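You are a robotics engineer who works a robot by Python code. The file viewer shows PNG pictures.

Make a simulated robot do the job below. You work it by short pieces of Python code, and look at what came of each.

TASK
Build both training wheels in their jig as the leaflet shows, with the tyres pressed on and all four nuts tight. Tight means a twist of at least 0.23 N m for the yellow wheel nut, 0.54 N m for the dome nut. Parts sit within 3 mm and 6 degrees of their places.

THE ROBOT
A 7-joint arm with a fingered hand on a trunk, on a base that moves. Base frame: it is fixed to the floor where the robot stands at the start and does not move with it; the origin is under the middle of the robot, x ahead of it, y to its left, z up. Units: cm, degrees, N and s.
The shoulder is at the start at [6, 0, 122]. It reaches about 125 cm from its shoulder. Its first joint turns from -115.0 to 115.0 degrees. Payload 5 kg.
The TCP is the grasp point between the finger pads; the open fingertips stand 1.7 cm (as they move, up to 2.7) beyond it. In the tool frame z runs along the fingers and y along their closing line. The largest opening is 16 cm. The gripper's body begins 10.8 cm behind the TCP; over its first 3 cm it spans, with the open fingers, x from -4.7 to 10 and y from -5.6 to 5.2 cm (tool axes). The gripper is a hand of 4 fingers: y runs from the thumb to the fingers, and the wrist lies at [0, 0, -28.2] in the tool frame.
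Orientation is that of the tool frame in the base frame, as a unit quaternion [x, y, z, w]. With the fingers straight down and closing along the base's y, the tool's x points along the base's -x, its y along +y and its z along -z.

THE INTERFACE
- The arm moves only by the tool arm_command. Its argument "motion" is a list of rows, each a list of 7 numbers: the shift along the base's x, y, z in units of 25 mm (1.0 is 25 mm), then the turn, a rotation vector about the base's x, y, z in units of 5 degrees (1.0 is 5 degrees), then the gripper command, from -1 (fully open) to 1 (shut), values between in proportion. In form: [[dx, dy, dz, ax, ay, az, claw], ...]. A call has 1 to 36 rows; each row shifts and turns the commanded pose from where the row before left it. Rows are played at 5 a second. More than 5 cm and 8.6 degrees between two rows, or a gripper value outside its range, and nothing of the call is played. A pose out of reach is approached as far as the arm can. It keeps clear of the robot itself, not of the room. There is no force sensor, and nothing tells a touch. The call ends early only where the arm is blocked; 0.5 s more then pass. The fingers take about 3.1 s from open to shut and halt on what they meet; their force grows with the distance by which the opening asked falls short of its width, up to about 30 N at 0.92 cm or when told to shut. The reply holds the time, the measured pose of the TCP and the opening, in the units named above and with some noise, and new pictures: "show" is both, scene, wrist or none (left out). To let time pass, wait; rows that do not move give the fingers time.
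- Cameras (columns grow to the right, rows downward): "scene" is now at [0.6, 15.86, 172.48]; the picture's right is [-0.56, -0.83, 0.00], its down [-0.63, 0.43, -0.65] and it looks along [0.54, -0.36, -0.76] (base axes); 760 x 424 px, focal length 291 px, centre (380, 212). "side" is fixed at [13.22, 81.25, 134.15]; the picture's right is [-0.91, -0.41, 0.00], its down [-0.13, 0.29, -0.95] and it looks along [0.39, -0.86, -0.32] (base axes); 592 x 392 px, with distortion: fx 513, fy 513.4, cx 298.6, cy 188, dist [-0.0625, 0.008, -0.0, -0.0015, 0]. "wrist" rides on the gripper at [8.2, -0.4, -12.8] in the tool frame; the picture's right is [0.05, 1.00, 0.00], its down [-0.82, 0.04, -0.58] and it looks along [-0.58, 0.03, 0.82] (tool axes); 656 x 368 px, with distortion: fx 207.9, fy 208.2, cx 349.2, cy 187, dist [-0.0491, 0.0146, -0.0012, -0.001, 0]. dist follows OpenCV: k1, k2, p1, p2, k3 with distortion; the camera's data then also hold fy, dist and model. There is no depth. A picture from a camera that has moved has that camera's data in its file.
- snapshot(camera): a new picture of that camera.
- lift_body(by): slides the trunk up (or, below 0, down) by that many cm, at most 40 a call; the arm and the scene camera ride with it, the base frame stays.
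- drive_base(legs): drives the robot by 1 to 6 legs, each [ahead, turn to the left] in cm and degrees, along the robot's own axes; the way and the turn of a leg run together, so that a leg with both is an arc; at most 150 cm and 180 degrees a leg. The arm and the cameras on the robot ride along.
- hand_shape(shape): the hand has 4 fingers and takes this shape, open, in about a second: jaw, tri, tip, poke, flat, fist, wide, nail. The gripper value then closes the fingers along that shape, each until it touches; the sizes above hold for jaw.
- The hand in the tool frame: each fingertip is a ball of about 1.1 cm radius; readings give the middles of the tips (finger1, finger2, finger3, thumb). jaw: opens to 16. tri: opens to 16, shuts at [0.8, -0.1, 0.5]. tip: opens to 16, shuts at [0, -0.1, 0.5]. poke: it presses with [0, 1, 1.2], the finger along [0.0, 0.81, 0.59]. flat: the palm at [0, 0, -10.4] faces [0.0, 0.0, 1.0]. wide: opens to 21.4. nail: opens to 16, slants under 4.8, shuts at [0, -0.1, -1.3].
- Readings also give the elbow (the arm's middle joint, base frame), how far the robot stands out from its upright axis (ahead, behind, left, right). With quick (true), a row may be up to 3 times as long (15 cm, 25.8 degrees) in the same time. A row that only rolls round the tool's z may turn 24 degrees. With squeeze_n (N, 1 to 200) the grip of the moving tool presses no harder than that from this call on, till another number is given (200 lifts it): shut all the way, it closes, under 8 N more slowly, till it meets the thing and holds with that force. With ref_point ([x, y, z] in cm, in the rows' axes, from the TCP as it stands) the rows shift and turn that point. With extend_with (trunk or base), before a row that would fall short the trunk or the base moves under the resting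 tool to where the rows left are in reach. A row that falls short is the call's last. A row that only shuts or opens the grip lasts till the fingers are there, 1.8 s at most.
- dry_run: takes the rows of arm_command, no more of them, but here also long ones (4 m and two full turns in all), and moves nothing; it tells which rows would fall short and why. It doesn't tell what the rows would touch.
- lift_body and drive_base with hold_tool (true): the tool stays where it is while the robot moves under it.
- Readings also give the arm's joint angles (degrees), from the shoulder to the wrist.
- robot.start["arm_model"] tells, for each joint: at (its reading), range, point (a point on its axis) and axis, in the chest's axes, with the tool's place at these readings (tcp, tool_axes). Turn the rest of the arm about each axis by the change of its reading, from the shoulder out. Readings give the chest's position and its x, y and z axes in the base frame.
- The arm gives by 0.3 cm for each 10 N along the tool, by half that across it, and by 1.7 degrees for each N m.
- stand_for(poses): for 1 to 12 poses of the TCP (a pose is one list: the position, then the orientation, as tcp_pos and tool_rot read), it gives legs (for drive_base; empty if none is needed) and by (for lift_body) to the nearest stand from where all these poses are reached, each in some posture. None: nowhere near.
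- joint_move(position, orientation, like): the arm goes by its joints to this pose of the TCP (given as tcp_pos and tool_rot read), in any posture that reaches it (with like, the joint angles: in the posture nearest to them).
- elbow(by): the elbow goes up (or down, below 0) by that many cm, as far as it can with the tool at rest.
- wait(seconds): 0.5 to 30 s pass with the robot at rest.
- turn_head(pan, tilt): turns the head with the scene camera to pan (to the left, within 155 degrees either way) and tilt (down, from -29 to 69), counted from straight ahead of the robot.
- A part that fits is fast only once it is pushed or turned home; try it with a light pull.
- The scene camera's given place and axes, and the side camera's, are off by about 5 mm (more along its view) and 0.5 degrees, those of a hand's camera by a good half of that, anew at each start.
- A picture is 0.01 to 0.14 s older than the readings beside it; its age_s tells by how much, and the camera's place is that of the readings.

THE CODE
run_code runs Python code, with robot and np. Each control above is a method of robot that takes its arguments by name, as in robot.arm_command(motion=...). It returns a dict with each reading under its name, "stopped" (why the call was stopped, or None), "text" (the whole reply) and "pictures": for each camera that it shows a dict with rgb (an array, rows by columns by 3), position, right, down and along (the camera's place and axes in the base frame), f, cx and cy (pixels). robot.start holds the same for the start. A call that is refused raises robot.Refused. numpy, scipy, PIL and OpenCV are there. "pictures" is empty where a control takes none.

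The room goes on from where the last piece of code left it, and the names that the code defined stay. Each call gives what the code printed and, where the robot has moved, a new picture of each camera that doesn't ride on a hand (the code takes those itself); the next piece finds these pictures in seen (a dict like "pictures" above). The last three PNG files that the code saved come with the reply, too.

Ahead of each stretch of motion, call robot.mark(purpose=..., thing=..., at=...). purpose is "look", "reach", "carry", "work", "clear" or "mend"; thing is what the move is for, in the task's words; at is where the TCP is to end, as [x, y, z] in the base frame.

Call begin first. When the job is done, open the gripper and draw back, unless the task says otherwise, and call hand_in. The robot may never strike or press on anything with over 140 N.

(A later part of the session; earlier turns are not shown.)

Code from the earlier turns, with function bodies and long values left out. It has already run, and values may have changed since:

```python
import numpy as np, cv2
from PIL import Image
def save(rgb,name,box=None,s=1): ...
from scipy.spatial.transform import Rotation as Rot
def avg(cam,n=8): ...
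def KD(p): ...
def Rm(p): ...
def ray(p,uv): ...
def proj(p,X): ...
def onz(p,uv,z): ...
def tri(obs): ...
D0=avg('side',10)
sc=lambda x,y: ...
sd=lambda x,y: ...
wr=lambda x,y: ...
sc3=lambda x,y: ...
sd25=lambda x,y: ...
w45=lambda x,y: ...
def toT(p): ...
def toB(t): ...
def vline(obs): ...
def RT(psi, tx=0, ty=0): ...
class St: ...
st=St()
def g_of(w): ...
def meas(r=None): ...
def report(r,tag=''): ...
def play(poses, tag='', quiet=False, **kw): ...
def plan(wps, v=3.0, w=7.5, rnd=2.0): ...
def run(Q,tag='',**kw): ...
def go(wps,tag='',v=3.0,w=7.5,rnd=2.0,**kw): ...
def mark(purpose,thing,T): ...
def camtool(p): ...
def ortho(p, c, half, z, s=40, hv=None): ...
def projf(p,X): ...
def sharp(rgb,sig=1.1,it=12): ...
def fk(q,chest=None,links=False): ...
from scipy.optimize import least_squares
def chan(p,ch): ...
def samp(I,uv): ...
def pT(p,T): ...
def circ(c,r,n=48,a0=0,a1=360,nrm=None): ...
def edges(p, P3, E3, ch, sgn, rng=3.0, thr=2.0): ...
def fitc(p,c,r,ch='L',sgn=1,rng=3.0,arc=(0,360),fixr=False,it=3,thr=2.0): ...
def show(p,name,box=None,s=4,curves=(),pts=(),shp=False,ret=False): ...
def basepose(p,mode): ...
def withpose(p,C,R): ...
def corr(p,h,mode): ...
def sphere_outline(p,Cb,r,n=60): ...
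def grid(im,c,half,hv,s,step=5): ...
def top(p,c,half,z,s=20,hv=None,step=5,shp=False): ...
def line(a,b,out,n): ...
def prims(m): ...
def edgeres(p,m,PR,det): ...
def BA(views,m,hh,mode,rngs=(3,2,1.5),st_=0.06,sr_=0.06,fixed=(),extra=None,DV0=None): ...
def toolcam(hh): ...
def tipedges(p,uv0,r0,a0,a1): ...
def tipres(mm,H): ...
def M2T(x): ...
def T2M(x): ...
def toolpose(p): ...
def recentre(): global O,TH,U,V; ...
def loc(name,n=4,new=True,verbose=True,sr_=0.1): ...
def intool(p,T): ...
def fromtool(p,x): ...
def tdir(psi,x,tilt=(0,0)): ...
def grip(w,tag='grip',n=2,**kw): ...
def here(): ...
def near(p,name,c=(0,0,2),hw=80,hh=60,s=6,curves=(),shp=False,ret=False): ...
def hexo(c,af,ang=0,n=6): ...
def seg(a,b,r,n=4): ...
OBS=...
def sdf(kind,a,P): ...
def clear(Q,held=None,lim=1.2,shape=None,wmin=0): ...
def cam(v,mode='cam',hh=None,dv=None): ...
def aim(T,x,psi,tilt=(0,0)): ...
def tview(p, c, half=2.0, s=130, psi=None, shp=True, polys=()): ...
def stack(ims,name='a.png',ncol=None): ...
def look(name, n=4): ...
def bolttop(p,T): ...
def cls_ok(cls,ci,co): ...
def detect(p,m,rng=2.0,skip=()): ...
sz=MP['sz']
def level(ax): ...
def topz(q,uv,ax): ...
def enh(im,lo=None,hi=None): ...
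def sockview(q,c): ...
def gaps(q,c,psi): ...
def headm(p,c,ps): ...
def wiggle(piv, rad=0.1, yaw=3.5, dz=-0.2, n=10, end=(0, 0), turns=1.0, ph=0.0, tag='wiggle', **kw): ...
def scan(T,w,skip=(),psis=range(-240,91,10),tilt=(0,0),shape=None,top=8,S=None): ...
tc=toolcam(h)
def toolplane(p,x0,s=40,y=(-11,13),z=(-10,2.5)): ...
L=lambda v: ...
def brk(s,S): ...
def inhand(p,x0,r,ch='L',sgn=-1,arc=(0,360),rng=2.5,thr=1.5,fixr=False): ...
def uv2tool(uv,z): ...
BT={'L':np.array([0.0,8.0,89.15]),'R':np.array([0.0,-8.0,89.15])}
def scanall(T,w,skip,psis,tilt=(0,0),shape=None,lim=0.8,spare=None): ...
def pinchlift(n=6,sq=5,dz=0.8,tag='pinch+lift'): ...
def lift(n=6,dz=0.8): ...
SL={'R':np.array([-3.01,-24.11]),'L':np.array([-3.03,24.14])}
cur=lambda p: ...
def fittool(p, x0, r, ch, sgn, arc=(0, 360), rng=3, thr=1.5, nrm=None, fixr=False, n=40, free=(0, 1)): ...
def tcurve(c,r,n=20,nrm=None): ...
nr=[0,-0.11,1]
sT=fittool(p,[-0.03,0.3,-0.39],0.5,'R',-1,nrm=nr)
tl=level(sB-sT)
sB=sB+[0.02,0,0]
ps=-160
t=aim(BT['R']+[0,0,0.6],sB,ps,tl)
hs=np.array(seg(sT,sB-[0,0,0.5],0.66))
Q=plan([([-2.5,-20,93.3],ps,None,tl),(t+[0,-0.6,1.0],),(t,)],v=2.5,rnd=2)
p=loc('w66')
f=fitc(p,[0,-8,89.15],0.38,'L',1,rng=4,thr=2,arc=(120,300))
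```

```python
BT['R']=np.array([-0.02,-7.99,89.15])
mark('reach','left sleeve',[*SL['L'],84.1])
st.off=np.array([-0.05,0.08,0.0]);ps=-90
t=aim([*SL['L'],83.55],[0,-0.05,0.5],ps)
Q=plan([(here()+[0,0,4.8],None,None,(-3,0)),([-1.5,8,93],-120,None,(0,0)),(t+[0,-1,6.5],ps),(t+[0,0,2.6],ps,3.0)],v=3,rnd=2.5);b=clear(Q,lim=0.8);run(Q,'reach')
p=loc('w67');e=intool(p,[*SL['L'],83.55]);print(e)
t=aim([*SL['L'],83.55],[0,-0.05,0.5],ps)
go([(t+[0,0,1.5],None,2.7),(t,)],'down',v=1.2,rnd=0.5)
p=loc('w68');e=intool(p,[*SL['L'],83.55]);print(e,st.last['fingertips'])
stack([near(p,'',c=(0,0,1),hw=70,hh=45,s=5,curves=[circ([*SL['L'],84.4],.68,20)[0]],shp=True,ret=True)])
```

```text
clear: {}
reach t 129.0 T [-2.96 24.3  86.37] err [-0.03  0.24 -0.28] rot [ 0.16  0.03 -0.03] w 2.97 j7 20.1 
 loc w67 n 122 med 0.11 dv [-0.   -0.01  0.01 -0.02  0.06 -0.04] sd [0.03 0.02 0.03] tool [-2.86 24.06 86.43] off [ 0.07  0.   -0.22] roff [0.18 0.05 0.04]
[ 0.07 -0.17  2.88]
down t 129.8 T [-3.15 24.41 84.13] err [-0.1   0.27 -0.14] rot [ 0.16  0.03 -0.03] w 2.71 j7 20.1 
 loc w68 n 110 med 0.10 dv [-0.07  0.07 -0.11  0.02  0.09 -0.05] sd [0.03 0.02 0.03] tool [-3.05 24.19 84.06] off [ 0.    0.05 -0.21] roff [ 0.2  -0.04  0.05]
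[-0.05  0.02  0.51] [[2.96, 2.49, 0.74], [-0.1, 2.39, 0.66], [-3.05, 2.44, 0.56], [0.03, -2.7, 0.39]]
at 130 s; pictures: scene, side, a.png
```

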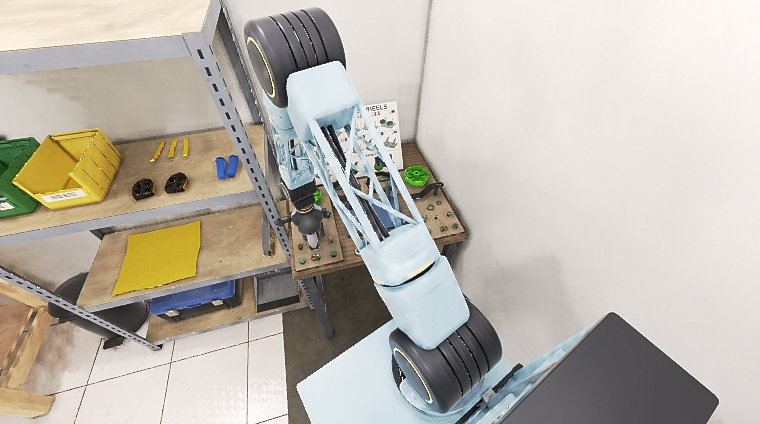

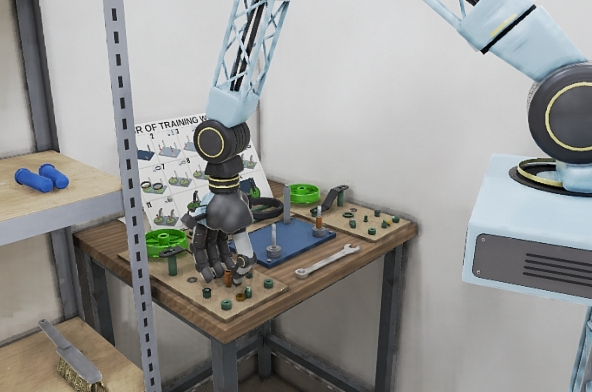

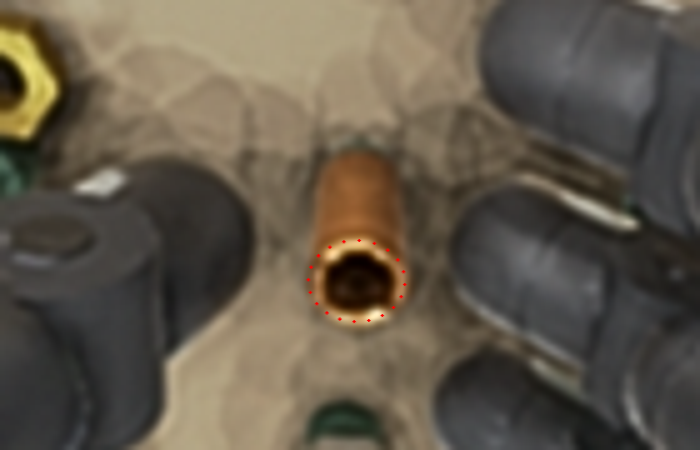

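```python
r=grip(0,n=3,squeeze_n=8)
p=loc('w69');sT=intool(p,[*SL['L'],84.4]);sB=intool(p,[*SL['L'],81.42]);print(sT,sB)
mark('carry','left sleeve',[0,8,87.5])
lift(5,0.9)
p=loc('w70',n=8)
def guess_ring(p,z,box=22,ch='R'):
    # darkest blob near the pinch: the sleeve's bore
    I=cv2.GaussianBlur((chan(p,'G')+chan(p,'B')-0.5*chan(p,'R')).astype(np.float32),(0,0),2.5);c=projf(tc,[0,0,z])[0].astype(int)
    J=I[c[1]-8:c[1]+9,c[0]-10:c[0]+11];k=np.unravel_index(J.argmin(),J.shape);return uv2tool([c[0]-10+k[1],c[1]-8+k[0]],z)
g0=guess_ring(p,sT[2]);print(g0)
nr=[0,-(g0[1]-sB[1])/3,1]
sT=fittool(p,g0,0.48,'R',-1,nrm=nr);sB=fittool(p,sB,0.65,'B',-1,arc=(-80,60),nrm=nr,fixr=True,rng=4)
tl=level(sB-sT);print(tl)
stack([near(p,'',c=(0,0,1.5),hw=25,hh=28,s=10,curves=[tcurve(sT,.65,nrm=nr),tcurve(sB,.65,nrm=nr)],shp=True,ret=True)])
```

```text
grip t 131.3 T [-3.13 24.39 84.14] err [-0.08  0.25 -0.13] rot [ 0.19 -0.13 -0.03] w 0.65 j7 20.1 
  tips [0.0, 1.61, 0.65] [0.0, -1.79, 0.37]
 loc w69 n 110 med 0.10 dv [-0.06  0.08 -0.09  0.01  0.12 -0.06] sd [0.02 0.02 0.03] tool [-3.03 24.18 84.09] off [ 0.02  0.04 -0.18] roff [ 0.22 -0.04  0.04]
[-0.04  0.   -0.31] [-0.05 -0.    2.67]
lift t 132.8 T [-3.2 24.3 88.6] err [-0.14  0.16 -0.17] rot [ 0.19 -0.13 -0.03] w 0.61 j7 20.0 
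 loc w70 n 162 med 0.12 dv [-0.1   0.03  0.07 -0.03  0.    0.05] sd [0.03 0.02 0.03] tool [-3.08 24.14 88.64] off [-0.03 -0.   -0.13] roff [ 0.24 -0.02  0.03]
[-0.07  0.1  -0.31]
  fit [-0.11  0.08 -0.31] r 0.47 n 34/40
  fit [-0.12 -0.15  2.67] r 0.65 n 40/40
(np.float64(-4.549887888648951), np.float64(0.25731040093871677))
at 133 s; pictures: scene, side, a.png
```

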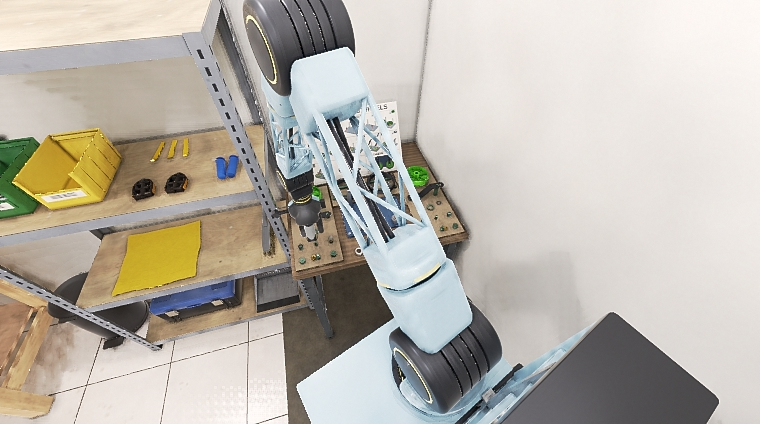

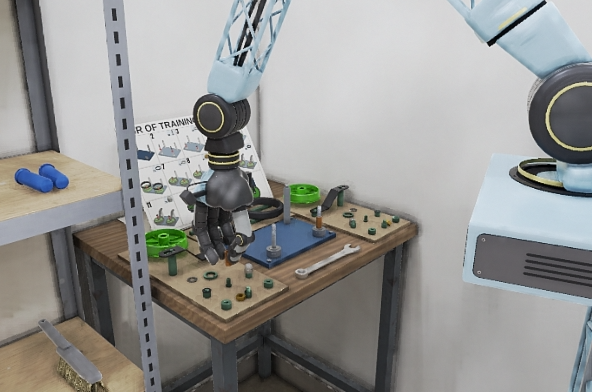

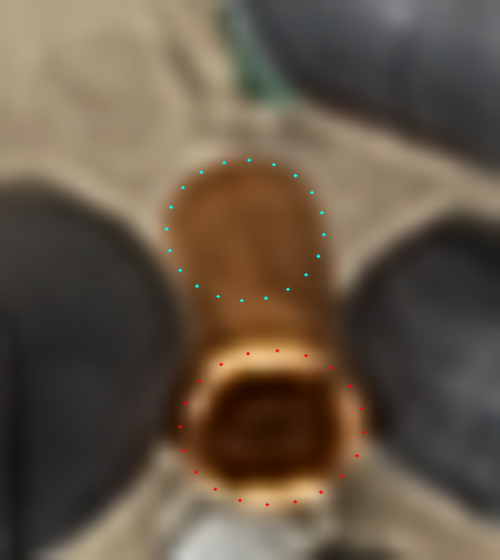

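```python
OBS['slvL']=('cyl',[-3,24.15,.5,82.7]);sB=sB+[0.035,0,-0.06];sT=sT+[0.035,0,-0.06]
f=fitc(p,BT['L'],0.38,'L',1,rng=3,thr=2);print('bolt L',f and (f['c'],f['n']))
st.off=np.array([0.0,0.0,-0.05]);ps=-90
t=aim(BT['L']+[0,0,0.7],sB,ps,tl)
hs=np.array(seg(sT,sB-[0,0,0.5],0.66))
Q=plan([([-2.5,20,93.3],ps,None,tl),(t+[0,0.6,1.0],),(t,)],v=2.5,rnd=2);b=clear(Q,hs,lim=0.8);run(Q,'carry')
p=loc('w71',n=8);fittool(p,sT,0.46,'R',-1,nrm=nr);print('bottom',fromtool(p,sB),'top',fromtool(p,sT))
stack([near(p,'',c=(0,0,3),hw=35,hh=40,s=7,curves=[circ(BT['L'],.38,16)[0],tcurve(sB,.65,nrm=nr),circ([0,8,sz],1.75)[0]],shp=True,ret=True)])
```

```text
bolt L (array([-0.  ,  7.97, 89.15]), 28)
  clear: {'boltL': (0.64, '96%', 'held')}
carry t 135.3 T [-0.18  8.19 92.21] err [-0.13  0.11 -0.31] rot [ 0.08 -0.08  0.2 ] w 0.62 j7 5.9 
 loc w71 n 256 med 0.13 dv [ 0.1  -0.06 -0.07 -0.03  0.04  0.06] sd [0.03 0.02 0.02] tool [ 0.01  8.11 92.31] off [ 0.06  0.04 -0.21] roff [ 0.07 -0.06  0.1 ]
  fit [-0.08  0.05 -0.37] r 0.47 n 30/40
bottom [ 0.07  8.04 89.69] top [ 0.06  8.04 92.68]
at 135 s; pictures: scene, side, a.png
```

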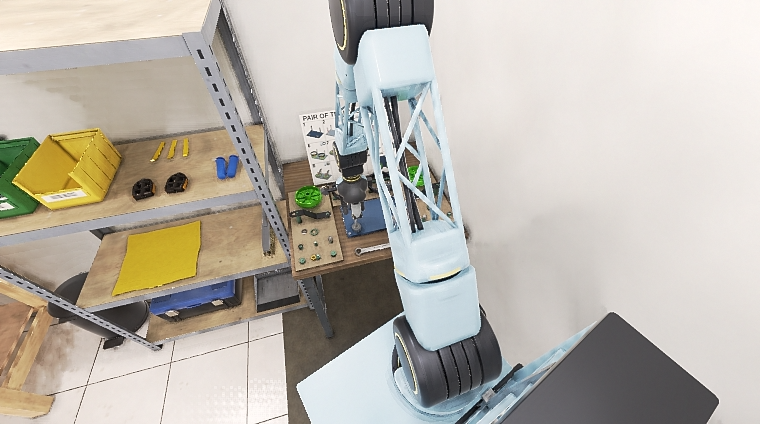

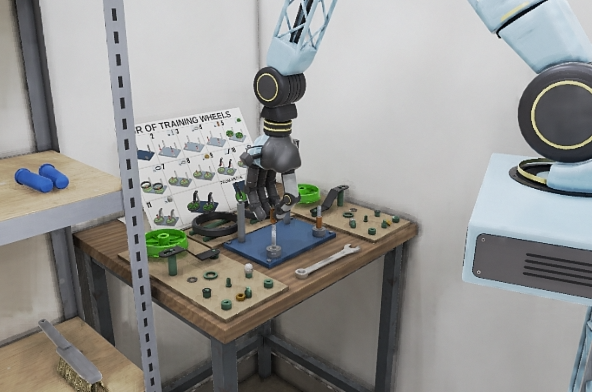

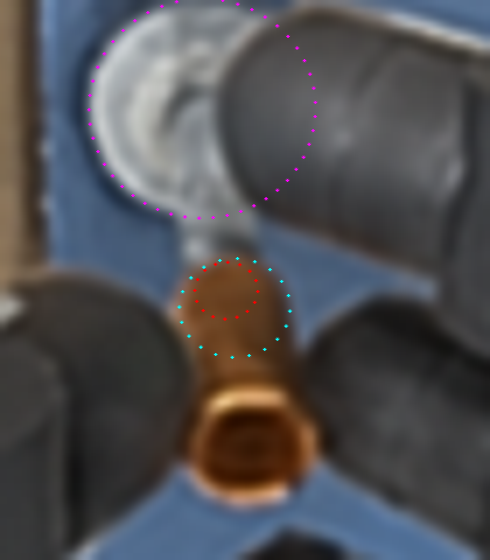

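```python
go([(here()+[-0.07,-0.04,-0.2],),(here()+[-0.07,-0.04,-1.35],)],'lower',v=0.3,rnd=0.05)
p=loc('w72',n=6);x=fittool(p,sT,0.46,'R',-1,nrm=nr);print('bottom',fromtool(p,sB),'top',fromtool(p,sT))
ims=[near(p,'',c=(0,0,3),hw=35,hh=40,s=6,curves=[circ(BT['L'],.38,16)[0],tcurve(sB,.65,nrm=nr),circ([0,8,sz],1.75)[0]],shp=True,ret=True)]
if st.off[2]<0.05 and np.linalg.norm(x-sT)<0.1:
    e=BT['L']-fromtool(p,sB)
    go([(here()+[e[0],e[1],-0.8],),(here()+[e[0],e[1],-3.2],)],'slide',v=0.7,rnd=0.1)
    p=loc('w73');print('bottom',fromtool(p,sB))
    mark('clear','left sleeve',[0,8,93])
    grip(3.2,n=1)
    p=loc('w74');f=fitc(p,BT['L'],0.38,'L',1,rng=4,thr=2);print(f and (f['c'],f['n']))
    ims.append(near(p,'',c=(0,0,1),hw=35,hh=45,s=6,curves=[circ(BT['L'],.38,16)[0],circ([0,8,sz+.25+3.0],.65,20)[0],circ([0,8,sz+.25],.65,20)[0]],shp=True,ret=True))
stack(ims)
```

```text
lower t 136.9 T [-0.05  8.02 90.99] err [ 0.07 -0.01 -0.18] rot [ 0.08 -0.07  0.04] w 0.52 j7 5.8 
 loc w72 n 249 med 0.13 dv [-0.02 -0.07 -0.03 -0.02  0.04  0.05] sd [0.02 0.02 0.02] tool [-0.09  7.9  91.06] off [ 0.03 -0.13 -0.1 ] roff [ 0.05 -0.03  0.08]
  fit [-0.11  0.02 -0.37] r 0.47 n 36/40
bottom [-0.04  7.83 88.45] top [-0.04  7.83 91.43]
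slide t 138.6 T [-0.13  8.41 87.81] err [-0.04  0.2  -0.16] rot [ 0.08 -0.07  0.04] w 0.48 j7 5.9 
 loc w73 n 210 med 0.18 dv [ 0.01  0.04  0.01 -0.01 -0.    0.01] sd [0.03 0.01 0.02] tool [-0.03  8.08 87.83] off [ 0.05 -0.13 -0.14] roff [ 0.05 -0.04  0.05]
bottom [ 0.02  8.   85.21]
grip t 140.2 T [-0.15  8.4  87.84] err [-0.06  0.2  -0.13] rot [ 0.08 -0.07  0.04] w 3.16 j7 5.9 
  tips [-0.06, 2.58, 0.67] [0.01, -2.87, 0.4]
 loc w74 n 245 med 0.18 dv [ 0.01  0.04  0.01  0.   -0.04  0.02] sd [0.03 0.01 0.02] tool [-0.05  8.07 87.87] off [ 0.03 -0.14 -0.1 ] roff [ 0.07 -0.09  0.05]
(array([-0.01,  7.95, 89.15]), 35)
at 140 s; pictures: scene, side, a.png
```

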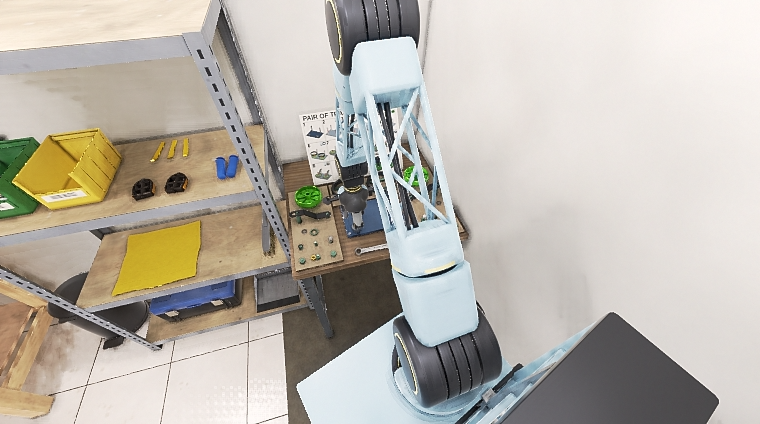

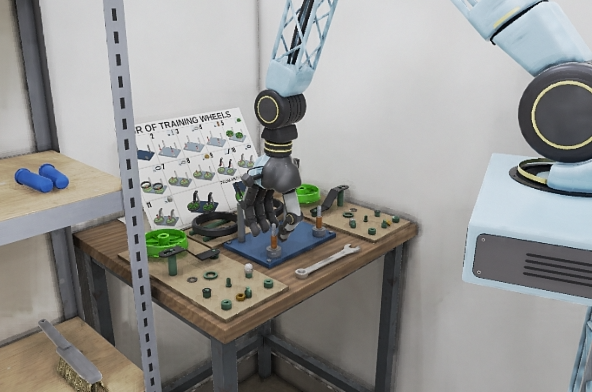

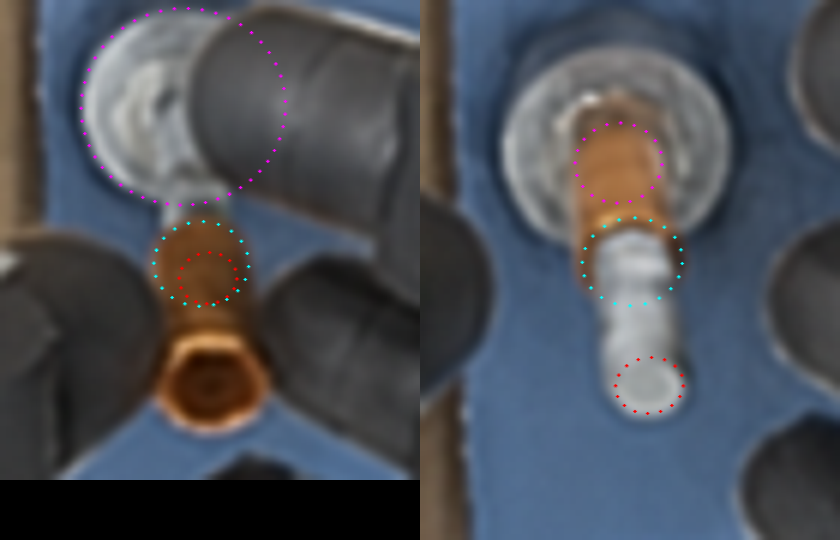

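```python
BT['L']=np.array([-0.01,7.97,89.15])
for S,c,vs_ in(('R',[20.9,-24.2],['w0','w1','w2','w3','w6','w47','w53','w59','w63']),('L',[20.9,24.2],['w14','w17','w18','w38','w43','w44','w53','w67','w70'])):
    ob=[]
    for v in vs_:
        q=L(v);uv=pT(q,c+[84.9])[0];cc=(toB(np.array(c+[84.9]))-q['position'])@Rm(q).T
        if cc[2]<3 or not(10<uv[0]<646 and 10<uv[1]<320): continue
        f=fitc(q,c+[84.9],0.7,'G',-1,rng=3,thr=3)
        if f and f['n']>36: ob.append((q,f['uv']));print(S,v,f['c'],round(f['r'],2),f['n'])
    if len(ob)>1: x,e=tri(ob);print(S,toT(x),e)
q=L('w3');ims=[show(q,'',(440,70,580,195),6,[circ([20.9,-24.2,84.6],5.05,60)[0],circ([20.9,-24.2,82.0],5.2,60)[0],circ([20.9,-24.2,84.9],.7,20)[0]],shp=True,ret=True)]
ims.append(show(D0,'',(278,178,326,210),14,ret=True));stack(ims)
```

```text
R w0 [ 20.77 -24.    84.9 ] 0.56 48
R w1 [ 20.67 -24.04  84.9 ] 0.63 48
R w2 [ 20.65 -24.07  84.9 ] 0.63 46
R w3 [ 20.69 -24.08  84.9 ] 0.7 48
R [ 20.52 -24.01  85.07] [array([ 0.1, -0.1]), array([-0.1,  0.1]), array([0.1, 0.1]), array([-0.1, -0.1])]
L w14 [20.8  24.06 84.9 ] 0.65 48
L w18 [20.82 24.28 84.9 ] 0.6 48
L w38 [20.75 24.11 84.9 ] 0.66 48
L w43 [20.8  24.11 84.9 ] 0.66 48
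L w44 [20.83 24.19 84.9 ] 0.61 48
L w67 [20.82 23.92 84.9 ] 0.67 48
L w70 [20.77 23.95 84.9 ] 0.67 48
L [20.53 24.03 85.07] [array([ 0.1, -0.1]), array([-0.1, -0. ]), array([0., 0.]), array([-0.1,  0.1]), array([ 0.1, -0. ]), array([-0., -0.]), array([0.1, 0.1])]
at 140 s; pictures: a.png
```

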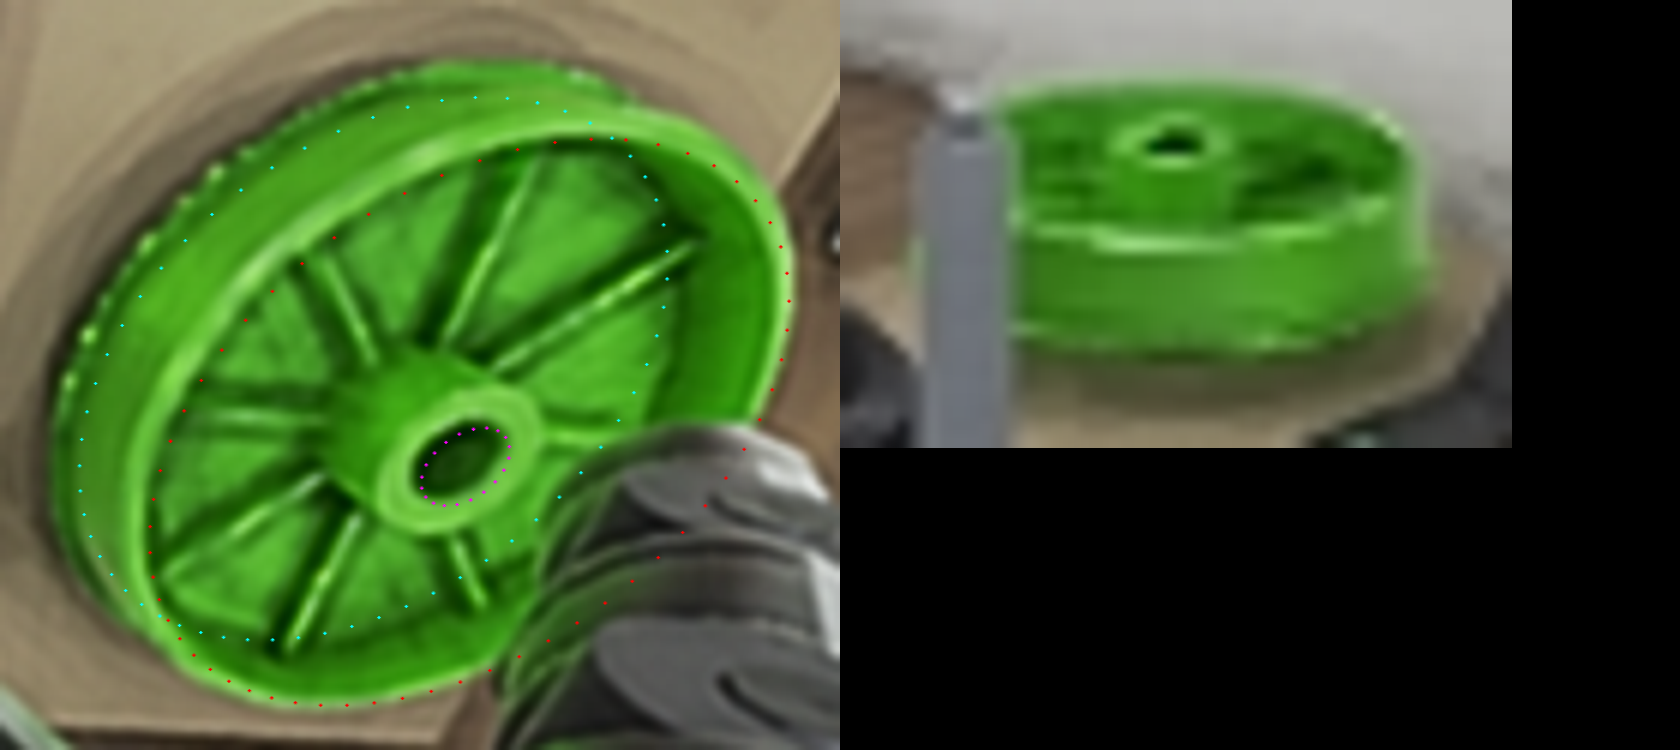

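```python
WH={'R':np.array([20.52,-24.01]),'L':np.array([20.53,24.03])}
def fitrz(obs,c,r,z,ch,sgn,side,rng=4,freec=False,thr=3):
    # shared radius and height of a circle in several views; side: 'far','near','all' relative to each camera
    x=np.array([r,z,c[0],c[1]],float)
    for it in range(3):
        D=[]
        for q in obs:
            C=toT(q['position']);a0=np.degrees(np.arctan2(C[1]-x[3],C[0]-x[2]));arc={'near':(a0-65,a0+65),'far':(a0+115,a0+245),'all':(0,360)}[side]
            P,E=circ([x[2],x[3],x[1]],x[0],40,*arc);m,n,ok,s_=edges(q,P,E,ch,sgn,rng if it==0 else 2,thr);D.append((q,arc,m,n,ok))
        def f(y):
            y=y if freec else np.r_[y[:2],x[2:]]
            return np.concatenate([((pT(q,circ([y[2],y[3],y[1]],y[0],40,*arc)[0])-m)*n).sum(1)[ok] for q,arc,m,n,ok in D])
        s=least_squares(f,x,loss='cauchy',f_scale=.3);x=s.x if freec else np.r_[s.x[:2],x[2:]]
    print('  r %.2f z %.2f c'%(x[0],x[1]),x[2:],'n',(abs(s.fun)<.5).sum(),len(s.fun));return x
ob=[L(v) for v in('w0','w1','w2','w3')]
a=fitrz(ob,WH['R'],5.4,84.6,'GB',1,'far');b=fitrz(ob,WH['R'],5.6,82.2,'GB',1,'near');c=fitrz(ob,WH['R'],5.0,84.7,'G',-1,'all')
q=L('w3');ims=[show(q,'',(440,70,580,195),5,[circ([*WH['R'],x[1]],x[0],60)[0] for x in(a,b,c)],shp=True,ret=True)]
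q=L('w13');ims.append(show(q,'',(240,200,430,285),5,[circ([20.8,s*7.2,z],r,60)[0] for s in(1,-1) for r,z in((6.3,84.2),(5.3,84.2))],shp=True,ret=True))
stack(ims)
Image.fromarray(top(L('w44'),(20,0),11,84.2,30,16,2)).save('b.png')
```

```text
r 5.21 z 84.71 c [ 20.52 -24.01] n 129 133
  r 5.58 z 82.33 c [ 20.52 -24.01] n 103 123
  r 4.87 z 84.65 c [ 20.52 -24.01] n 71 119
at 140 s; pictures: a.png, b.png
```

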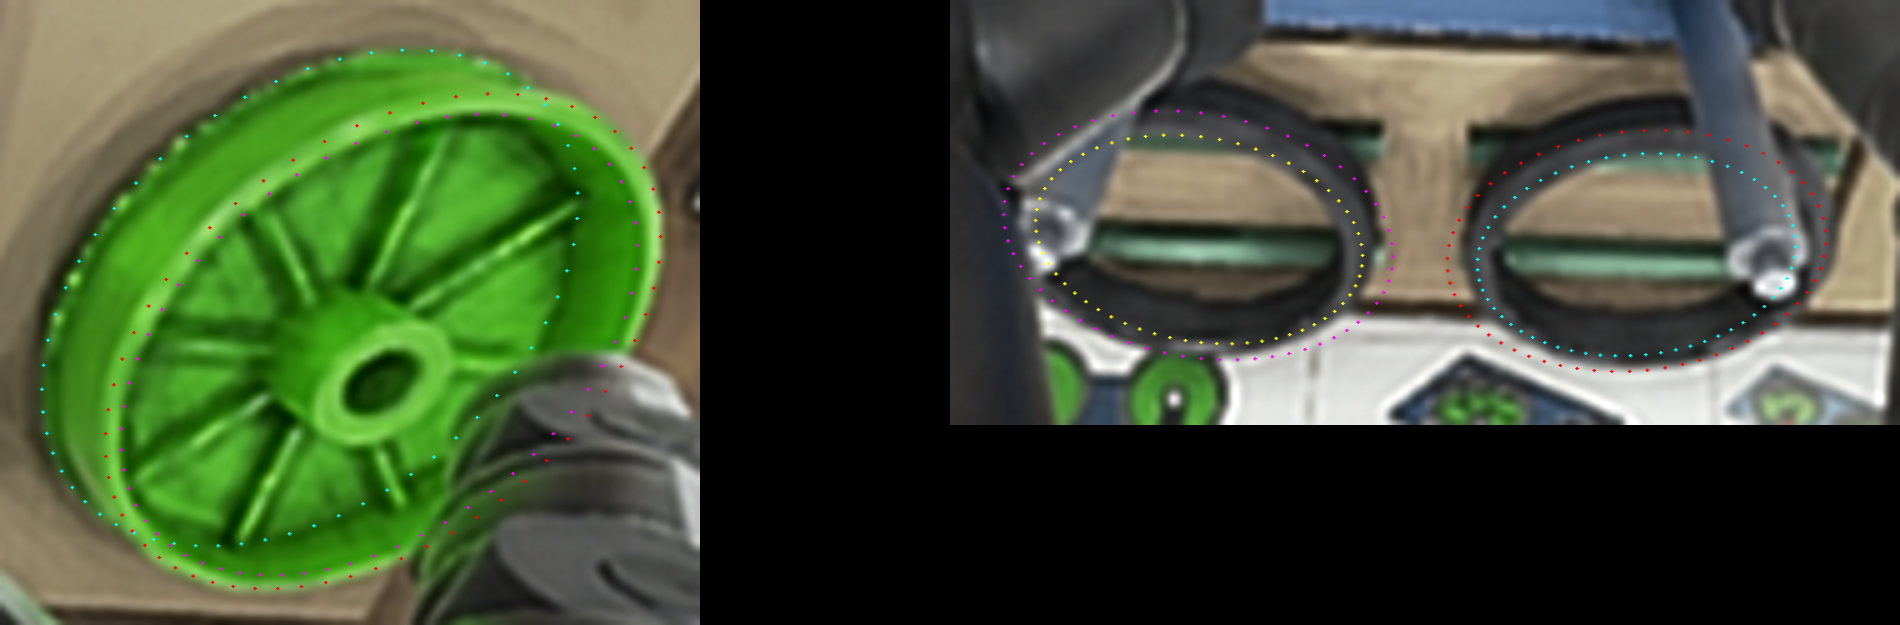

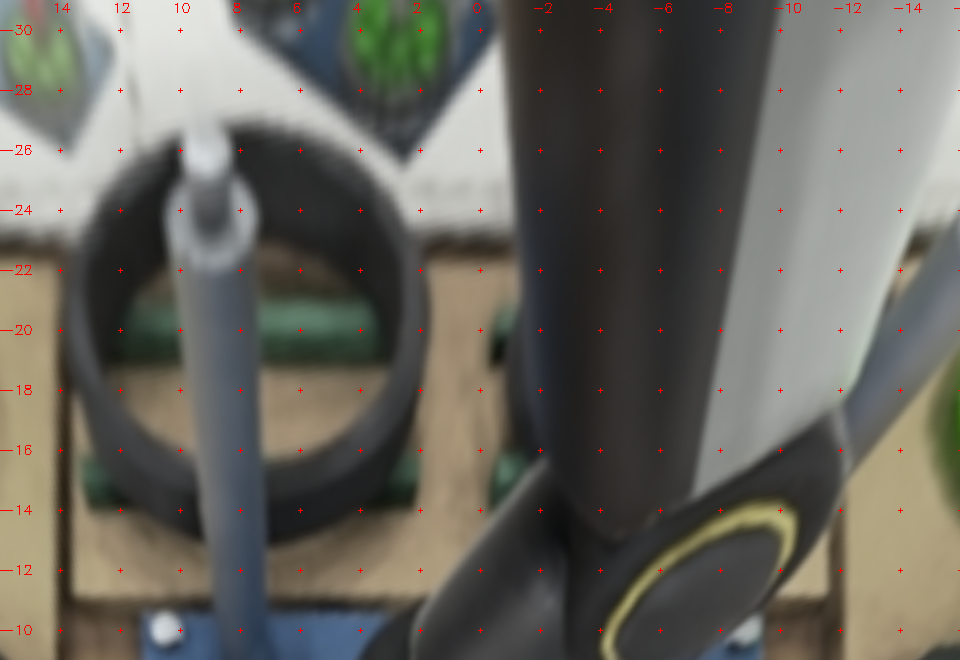

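```python
for s,S in((1,'L'),(-1,'R')):
    OBS['wheel'+S]=('cyl',[*WH[S],5.3,84.7]);OBS['tyre'+S]=('cyl',[21,7.7*s,6.05,84.3])
mark('reach','left wheel',[*WH['L'],84.3])
st.off=np.array([0.0,0.05,-0.05]);ps=0
t=aim([*WH['L'],83.8],[0,-0.15,0.5],ps)
Q=plan([(here()+[0,0,5.5],None,None,(0,0)),([7,17,95],-35,8),(t+[-1,-1,7.5],ps,12.6),(t+[0,0,3.2],ps)],v=3,rnd=2.5);b=clear(Q,lim=1.2);
if min([v[0] for v in b.values()]+[9])>0.4:
    run(Q,'reach')
    p=loc('w75');print(st.last['fingertips']);f=fitc(p,[*WH['L'],85.07],0.7,'G',-1,rng=4);print(f['c'],f['r'],f['n'],intool(p,f['c']))
    show(p,'a.png',None,2.2,[circ([*WH['L'],84.7],5.2,60)[0]])
```

```text
clear: {'boltL': (1.03, '5%', [0.0, 3.0, 1.0])}
reach t 144.1 T [20.41 24.2  87.44] err [-0.12  0.07 -0.11] rot [ 0.08  0.24 -0.01] w 11.11 j7 -58.9 
  settled after 2
 loc w75 n 102 med 0.15 dv [ 0.03 -0.03 -0.06  0.02  0.03  0.06] sd [0.03 0.03 0.02] tool [20.63 24.12 87.47] off [ 0.1  -0.01 -0.08] roff [0.14 0.23 0.08]
[[2.94, 6.9, 0.75], [-0.02, 6.95, 0.68], [-2.92, 6.9, 0.68], [0.1, -6.93, 0.48]]
[20.56 24.01 85.07] 0.7551934590323658 35 [ 0.06 -0.11  2.4 ]
at 144 s; pictures: scene, side, a.png
```

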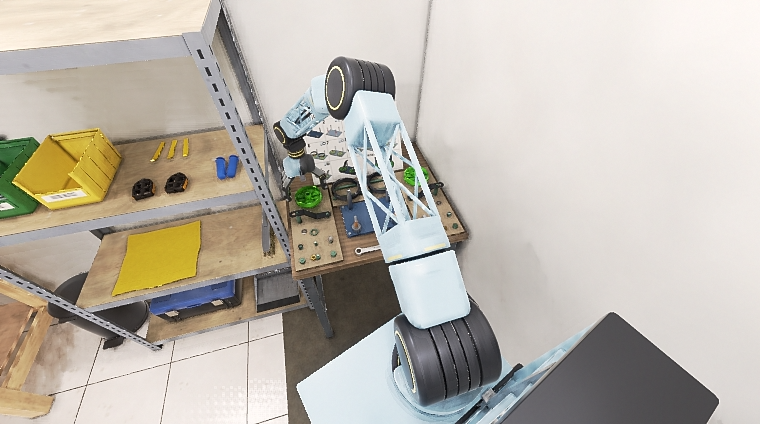

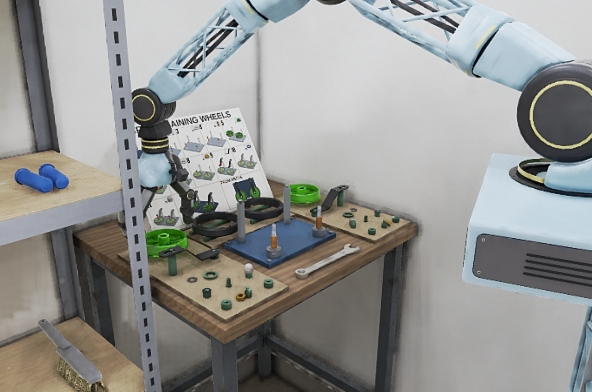

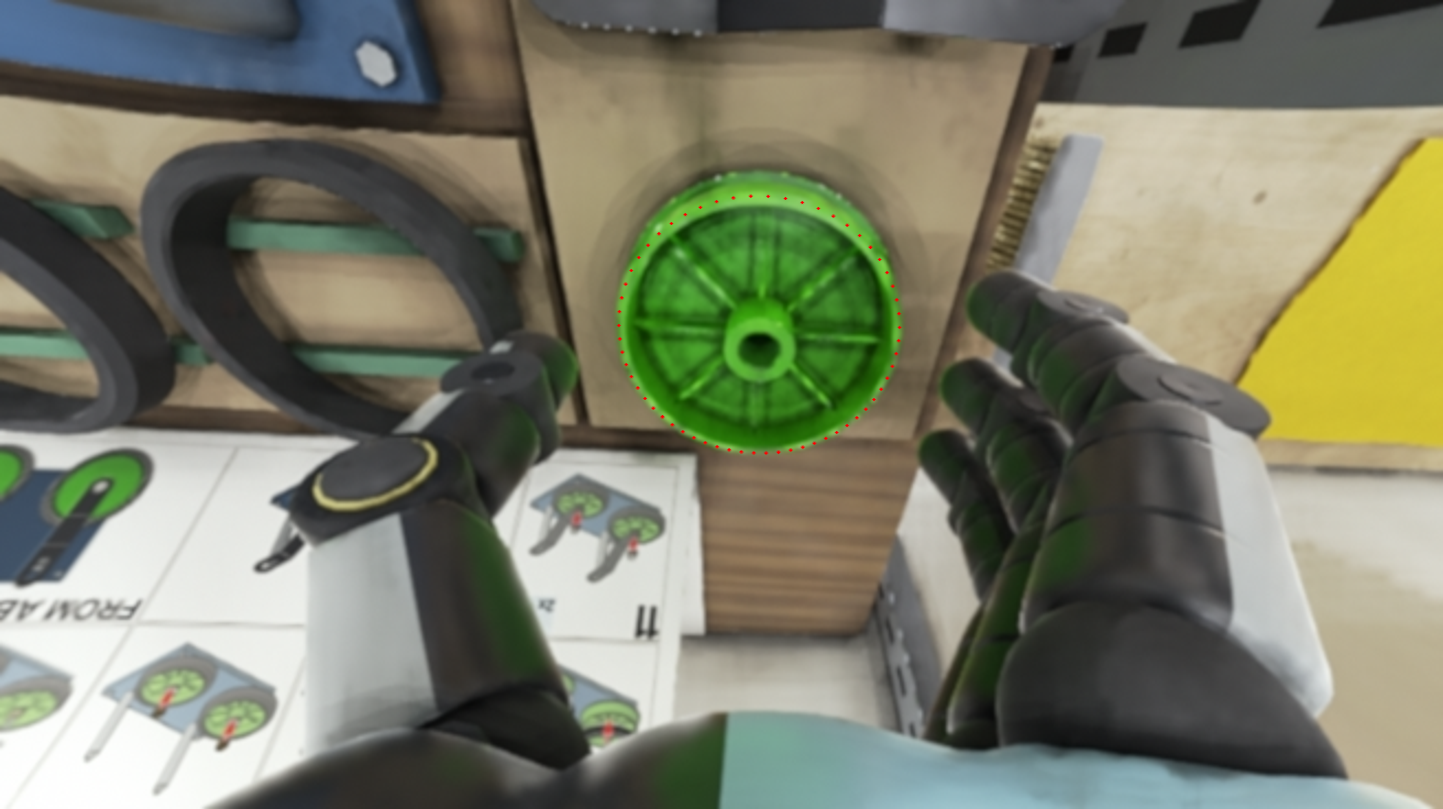

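```python
t=aim([*WH['L'],83.8],[0,-0.15,0.5],0)
r=go([(t,)],'down',v=1.2);print(r['fingertips'])
r=grip(0,n=4,squeeze_n=12);print(r['fingertips'])
p=loc('w76');wT=intool(p,[*WH['L'],85.07]);print(wT);x=fittool(p,wT,0.72,'G',-1,rng=4)
cur=lambda c,nr=None:[tcurve(c,.72,nrm=nr),tcurve(c+[0,0,0.37],5.2,60,nrm=nr)]
a=near(p,'',c=(0,0,0),hw=105,hh=85,s=3.5,curves=cur(wT),ret=True)
mark('carry','left wheel',[0,8,85.6])
lift(5,0.9)
p=loc('w77',n=6);x=fittool(p,wT,0.72,'G',-1,rng=4);print(st.last['fingertips'])
stack([a,near(p,'',c=(0,0,0),hw=105,hh=85,s=3.5,curves=cur(wT),ret=True)])
```

```text
down t 145.7 T [20.32 24.24 84.21] err [-0.11  0.05 -0.17] rot [ 0.08  0.24 -0.01] w 12.52 j7 -58.5 
[[2.92, 7.37, 0.74], [0.06, 7.29, 0.6], [-3.0, 7.27, 0.7], [0.04, -7.45, 0.4]]
grip t 147.8 T [20.44 24.31 84.18] err [ 0.01  0.13 -0.2 ] rot [ 0.08  0.24 -0.01] w 9.28 j7 -58.5 
  tips [0.01, 5.96, 0.71] [-0.07, -6.91, 0.38]
[[2.98, 5.12, 0.75], [0.01, 5.96, 0.71], [-2.95, 5.08, 0.52], [-0.07, -6.91, 0.38]]
 loc w76 n 70 med 0.12 dv [ 0.02 -0.06 -0.03 -0.02 -0.01 -0.05] sd [0.03 0.03 0.01] tool [20.57 24.29 84.19] off [ 0.14  0.11 -0.19] roff [0.15 0.18 0.08]
[ 0.04 -0.26 -0.88]
  fit [-0.01 -0.39 -0.88] r 0.78 n 30/40
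lift t 149.5 T [20.45 24.21 88.66] err [ 0.02  0.02 -0.22] rot [ 0.08  0.24 -0.01] w 9.11 j7 -59.1 
 loc w77 n 90 med 0.14 dv [-0.01  0.15 -0.05 -0.01  0.02  0.13] sd [0.04 0.03 0.02] tool [20.6  24.24 88.7 ] off [ 0.17  0.05 -0.17] roff [0.18 0.19 0.04]
  fit [-0.04 -0.22 -0.88] r 0.75 n 32/40
[[2.99, 5.09, 0.66], [0.08, 5.88, 0.58], [-2.94, 5.17, 0.59], [0.07, -6.39, 0.45]]
at 149 s; pictures: scene, side, a.png
```

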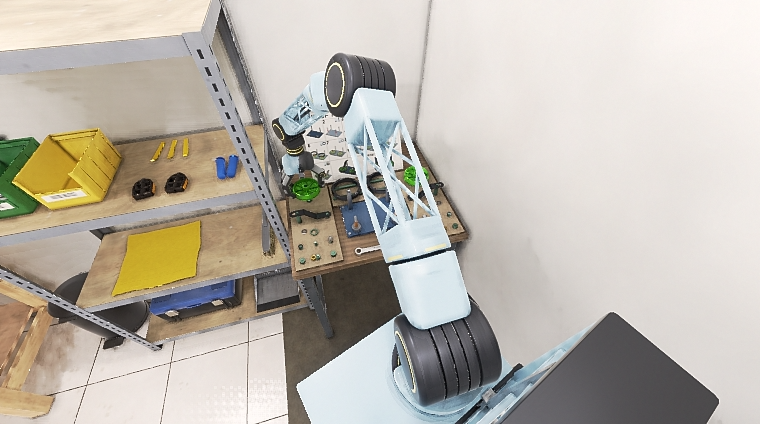

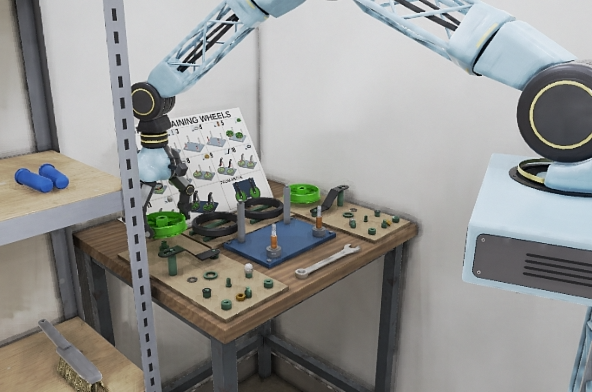

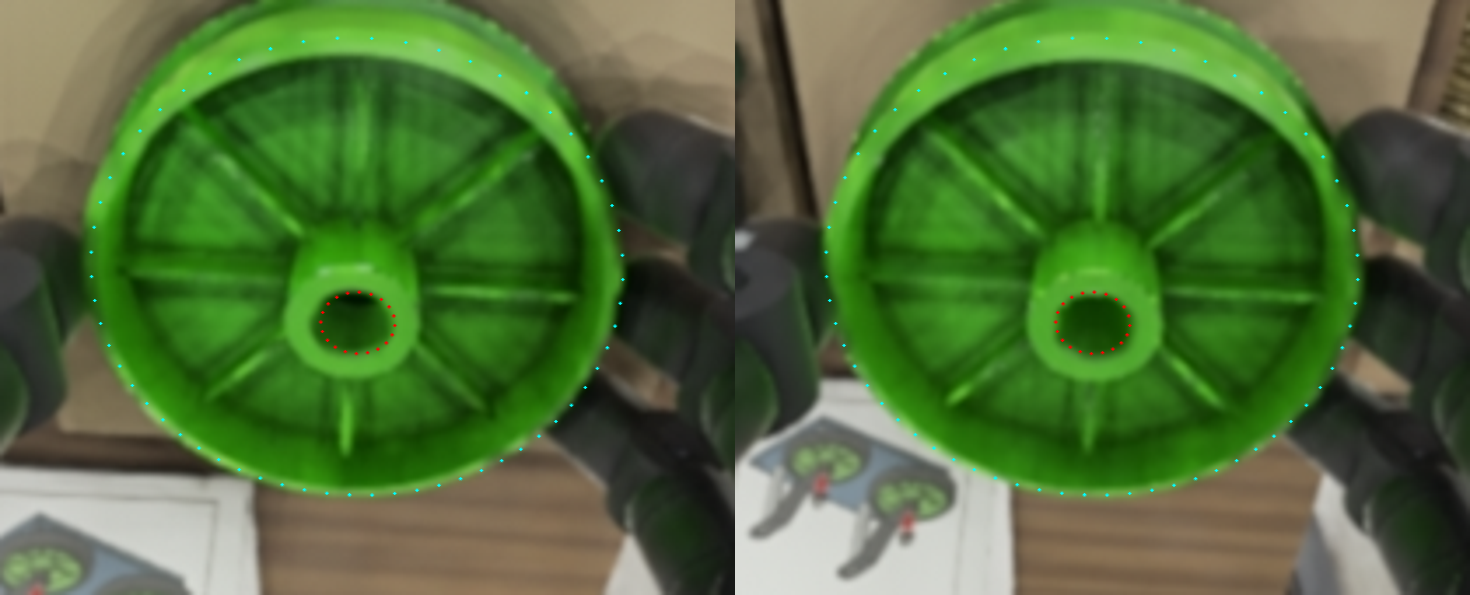

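```python
def wheelpose(p,x0):
    # hub top centre and axis in the tool frame, from rim and bore edges
    x=np.r_[x0,0,0]
    parts=[(4.87,0.42,'G',-1,(-70,70)),(5.21,0.36,'GB',1,(115,245)),(0.76,0,'G',-1,(100,260)),(0.76,0,'G',-1,(-80,80)),(4.87,0.42,'G',-1,(60,100)),(4.87,0.42,'G',-1,(-100,-60))]
    def pts(y,r,dz,arc):
        R=Rot.from_rotvec([y[3],y[4],0],degrees=True);P,E=circ([0,0,dz],r,30,*arc);return R.apply(P)+y[:3],R.apply(E)
    for it in range(3):
        D=[]
        for r,dz,ch,sg,arc in parts:
            P,E=pts(x,r,dz,arc);a=projf(tc,P);b=projf(tc,P+.01*E);t=np.gradient(a,axis=0);t/=np.linalg.norm(t,axis=1,keepdims=True);nn=np.stack([-t[:,1],t[:,0]],-1);nn*=np.sign(((b-a)*nn).sum(1))[:,None]
            rr=3.5 if it==0 else 2;s=np.arange(-rr,rr+.01,.1);pr=samp(chan(p,ch),a[:,None]+s[None,:,None]*nn[:,None]);d=-sg*np.gradient(pr,s,axis=1);k=d.argmax(1);D.append((a+s[k][:,None]*nn,nn,(k>0)&(k<len(s)-1)&(d.max(1)>3)))
        f=lambda y:np.concatenate([((projf(tc,pts(y,r,dz,arc)[0])-m)*nn).sum(1)[ok] for (r,dz,ch,sg,arc),(m,nn,ok) in zip(parts,D)]+[[(y[2]-x0[2])/0.05]])
        s_=least_squares(f,x,loss='cauchy',f_scale=.4);x=s_.x
    print('  wheel',x,'n',(abs(s_.fun)<.6).sum(),len(s_.fun));ax=Rot.from_rotvec([x[3],x[4],0],degrees=True).apply([0,0,1]);return x[:3],ax
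wheelpose(L('w76'),wT);wT,ax=wheelpose(p,wT);wB=wT+3.0*ax;tl=level(ax);print(wB,tl)
OBS['wheelL']=('cyl',[*WH['L'],1.2,84.0])
hw=np.array([np.r_[q,1.25] for q in circ(wT+[0,0,1.7],4.4,16)[0]]+[np.r_[wB-[0,0,1.2],1.25]])
st.off=np.array([0.03,0.03,-0.08])
t=aim(BT['L']+[0,0,0.8],wB,0,tl)
Q=plan([([17,23,93],0,None,tl),([3,16,93.3],),(t+[0,0.6,1.0],),(t,)],v=3,rnd=3);b=clear(Q,hw,wmin=10.4);run(Q,'carry')
p=loc('w78',n=6);wT,ax=wheelpose(p,wT);wB=wT+3.0*ax;print('bottom',fromtool(p,wB),'top',fromtool(p,wT))
show(p,'a.png',None,1.8,[np.vstack([d[1] for d in p['det'].values()])])
```

```text
wheel [ 0.13 -0.37 -1.05 -0.09  0.79] n 121 147
  wheel [ 0.07 -0.22 -1.04 -0.19  1.35] n 112 135
[ 0.14 -0.21  1.96] (np.float64(0.19159053095919792), np.float64(-1.3486046089338608))
  clear: {'boltL': (0.88, '97%', 'held')}
carry t 152.4 T [ 0.09  8.27 91.82] err [ 0.04  0.12 -0.17] rot [0.15 0.18 0.1 ] w 9.1 j7 -59.6 
 loc w78 n 202 med 0.13 dv [ 0.05 -0.05 -0.04 -0.02 -0.07  0.05] sd [0.02 0.02 0.01] tool [ 0.17  8.21 91.84] off [ 0.12  0.05 -0.15] roff [0.21 0.15 0.11]
  wheel [ 0.06 -0.22 -1.06  0.28  1.04] n 141 155
bottom [ 0.1   7.97 89.9 ] top [ 0.09  7.99 92.9 ]
at 152 s; pictures: scene, side, a.png
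```

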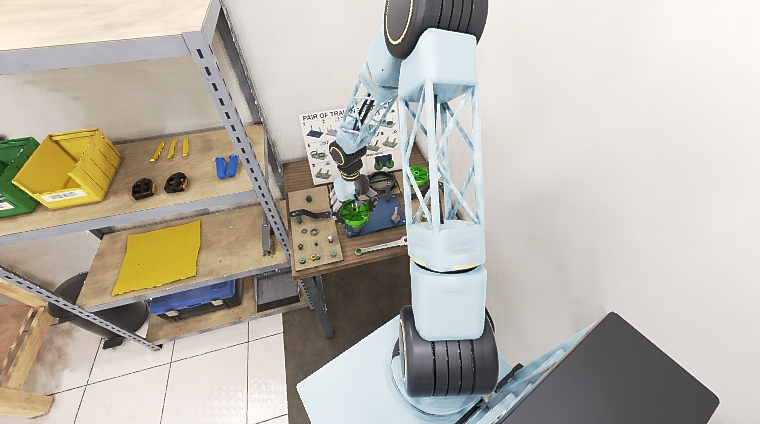

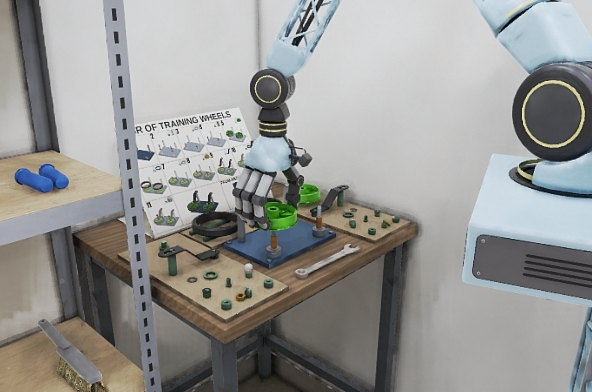

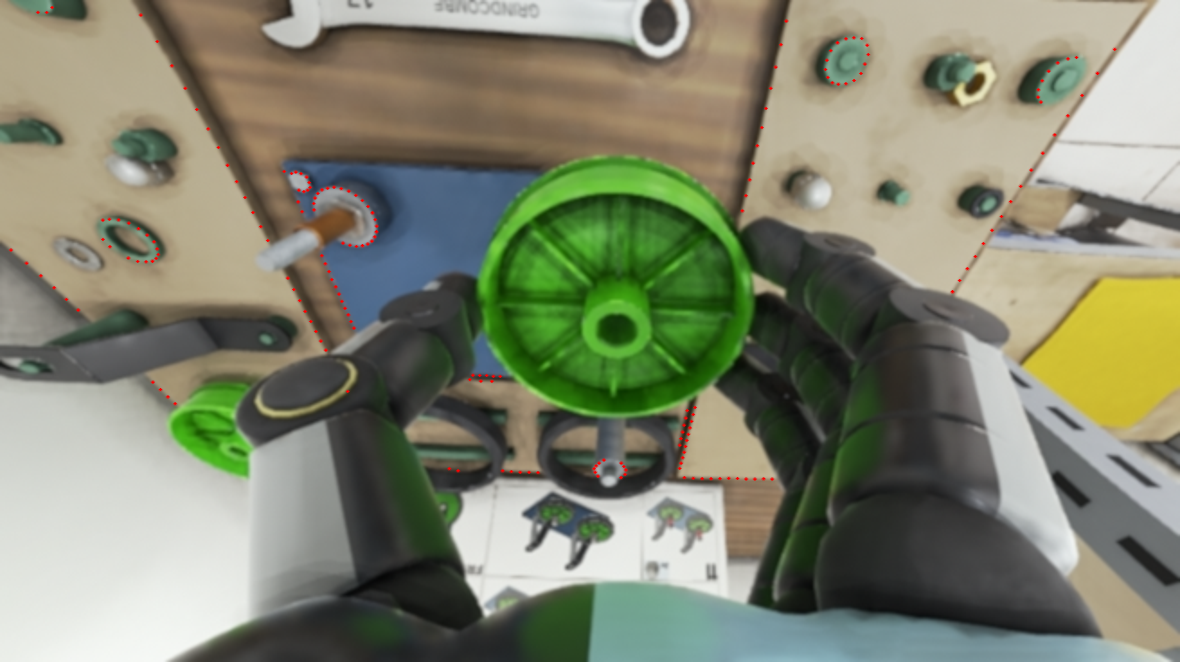

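```python
wT=wT+[-0.07,0,0.15];wB=wT+3.0*Rot.from_rotvec([0.1,0.6,0],degrees=True).apply([0,0,1]);e=BT['L']-fromtool(p,wB);print(e)
go([(here()+[e[0],e[1],-0.3],),(here()+[e[0],e[1],86.65-fromtool(p,wB)[2]],)],'lower',v=0.6,rnd=0.1)
p=loc('w79',n=6);print('bottom',fromtool(p,wB),'top',fromtool(p,wT));wheelpose(p,wT-[-0.07,0,0.15])
stack([near(p,'',c=(0,0,-0.9),hw=28,hh=28,s=10,curves=[circ(BT['L'],.38,16)[0],tcurve(wT,.75)],shp=True,ret=True)])
```

```text
[-0.2  -0.01 -0.6 ]
lower t 154.4 T [-0.2   8.27 88.67] err [-0.05  0.13 -0.22] rot [0.04 0.16 0.1 ] w 9.1 j7 -57.8 
 loc w79 n 201 med 0.13 dv [ 0.01 -0.   -0.07  0.09 -0.03 -0.  ] sd [0.02 0.02 0.01] tool [-0.18  8.21 88.68] off [-0.04  0.07 -0.21] roff [0.13 0.18 0.06]
bottom [-0.16  7.99 86.59] top [-0.19  7.99 89.59]
  wheel [ 0.06 -0.22 -1.06  0.36  1.26] n 137 152
at 154 s; pictures: scene, side, a.png
```

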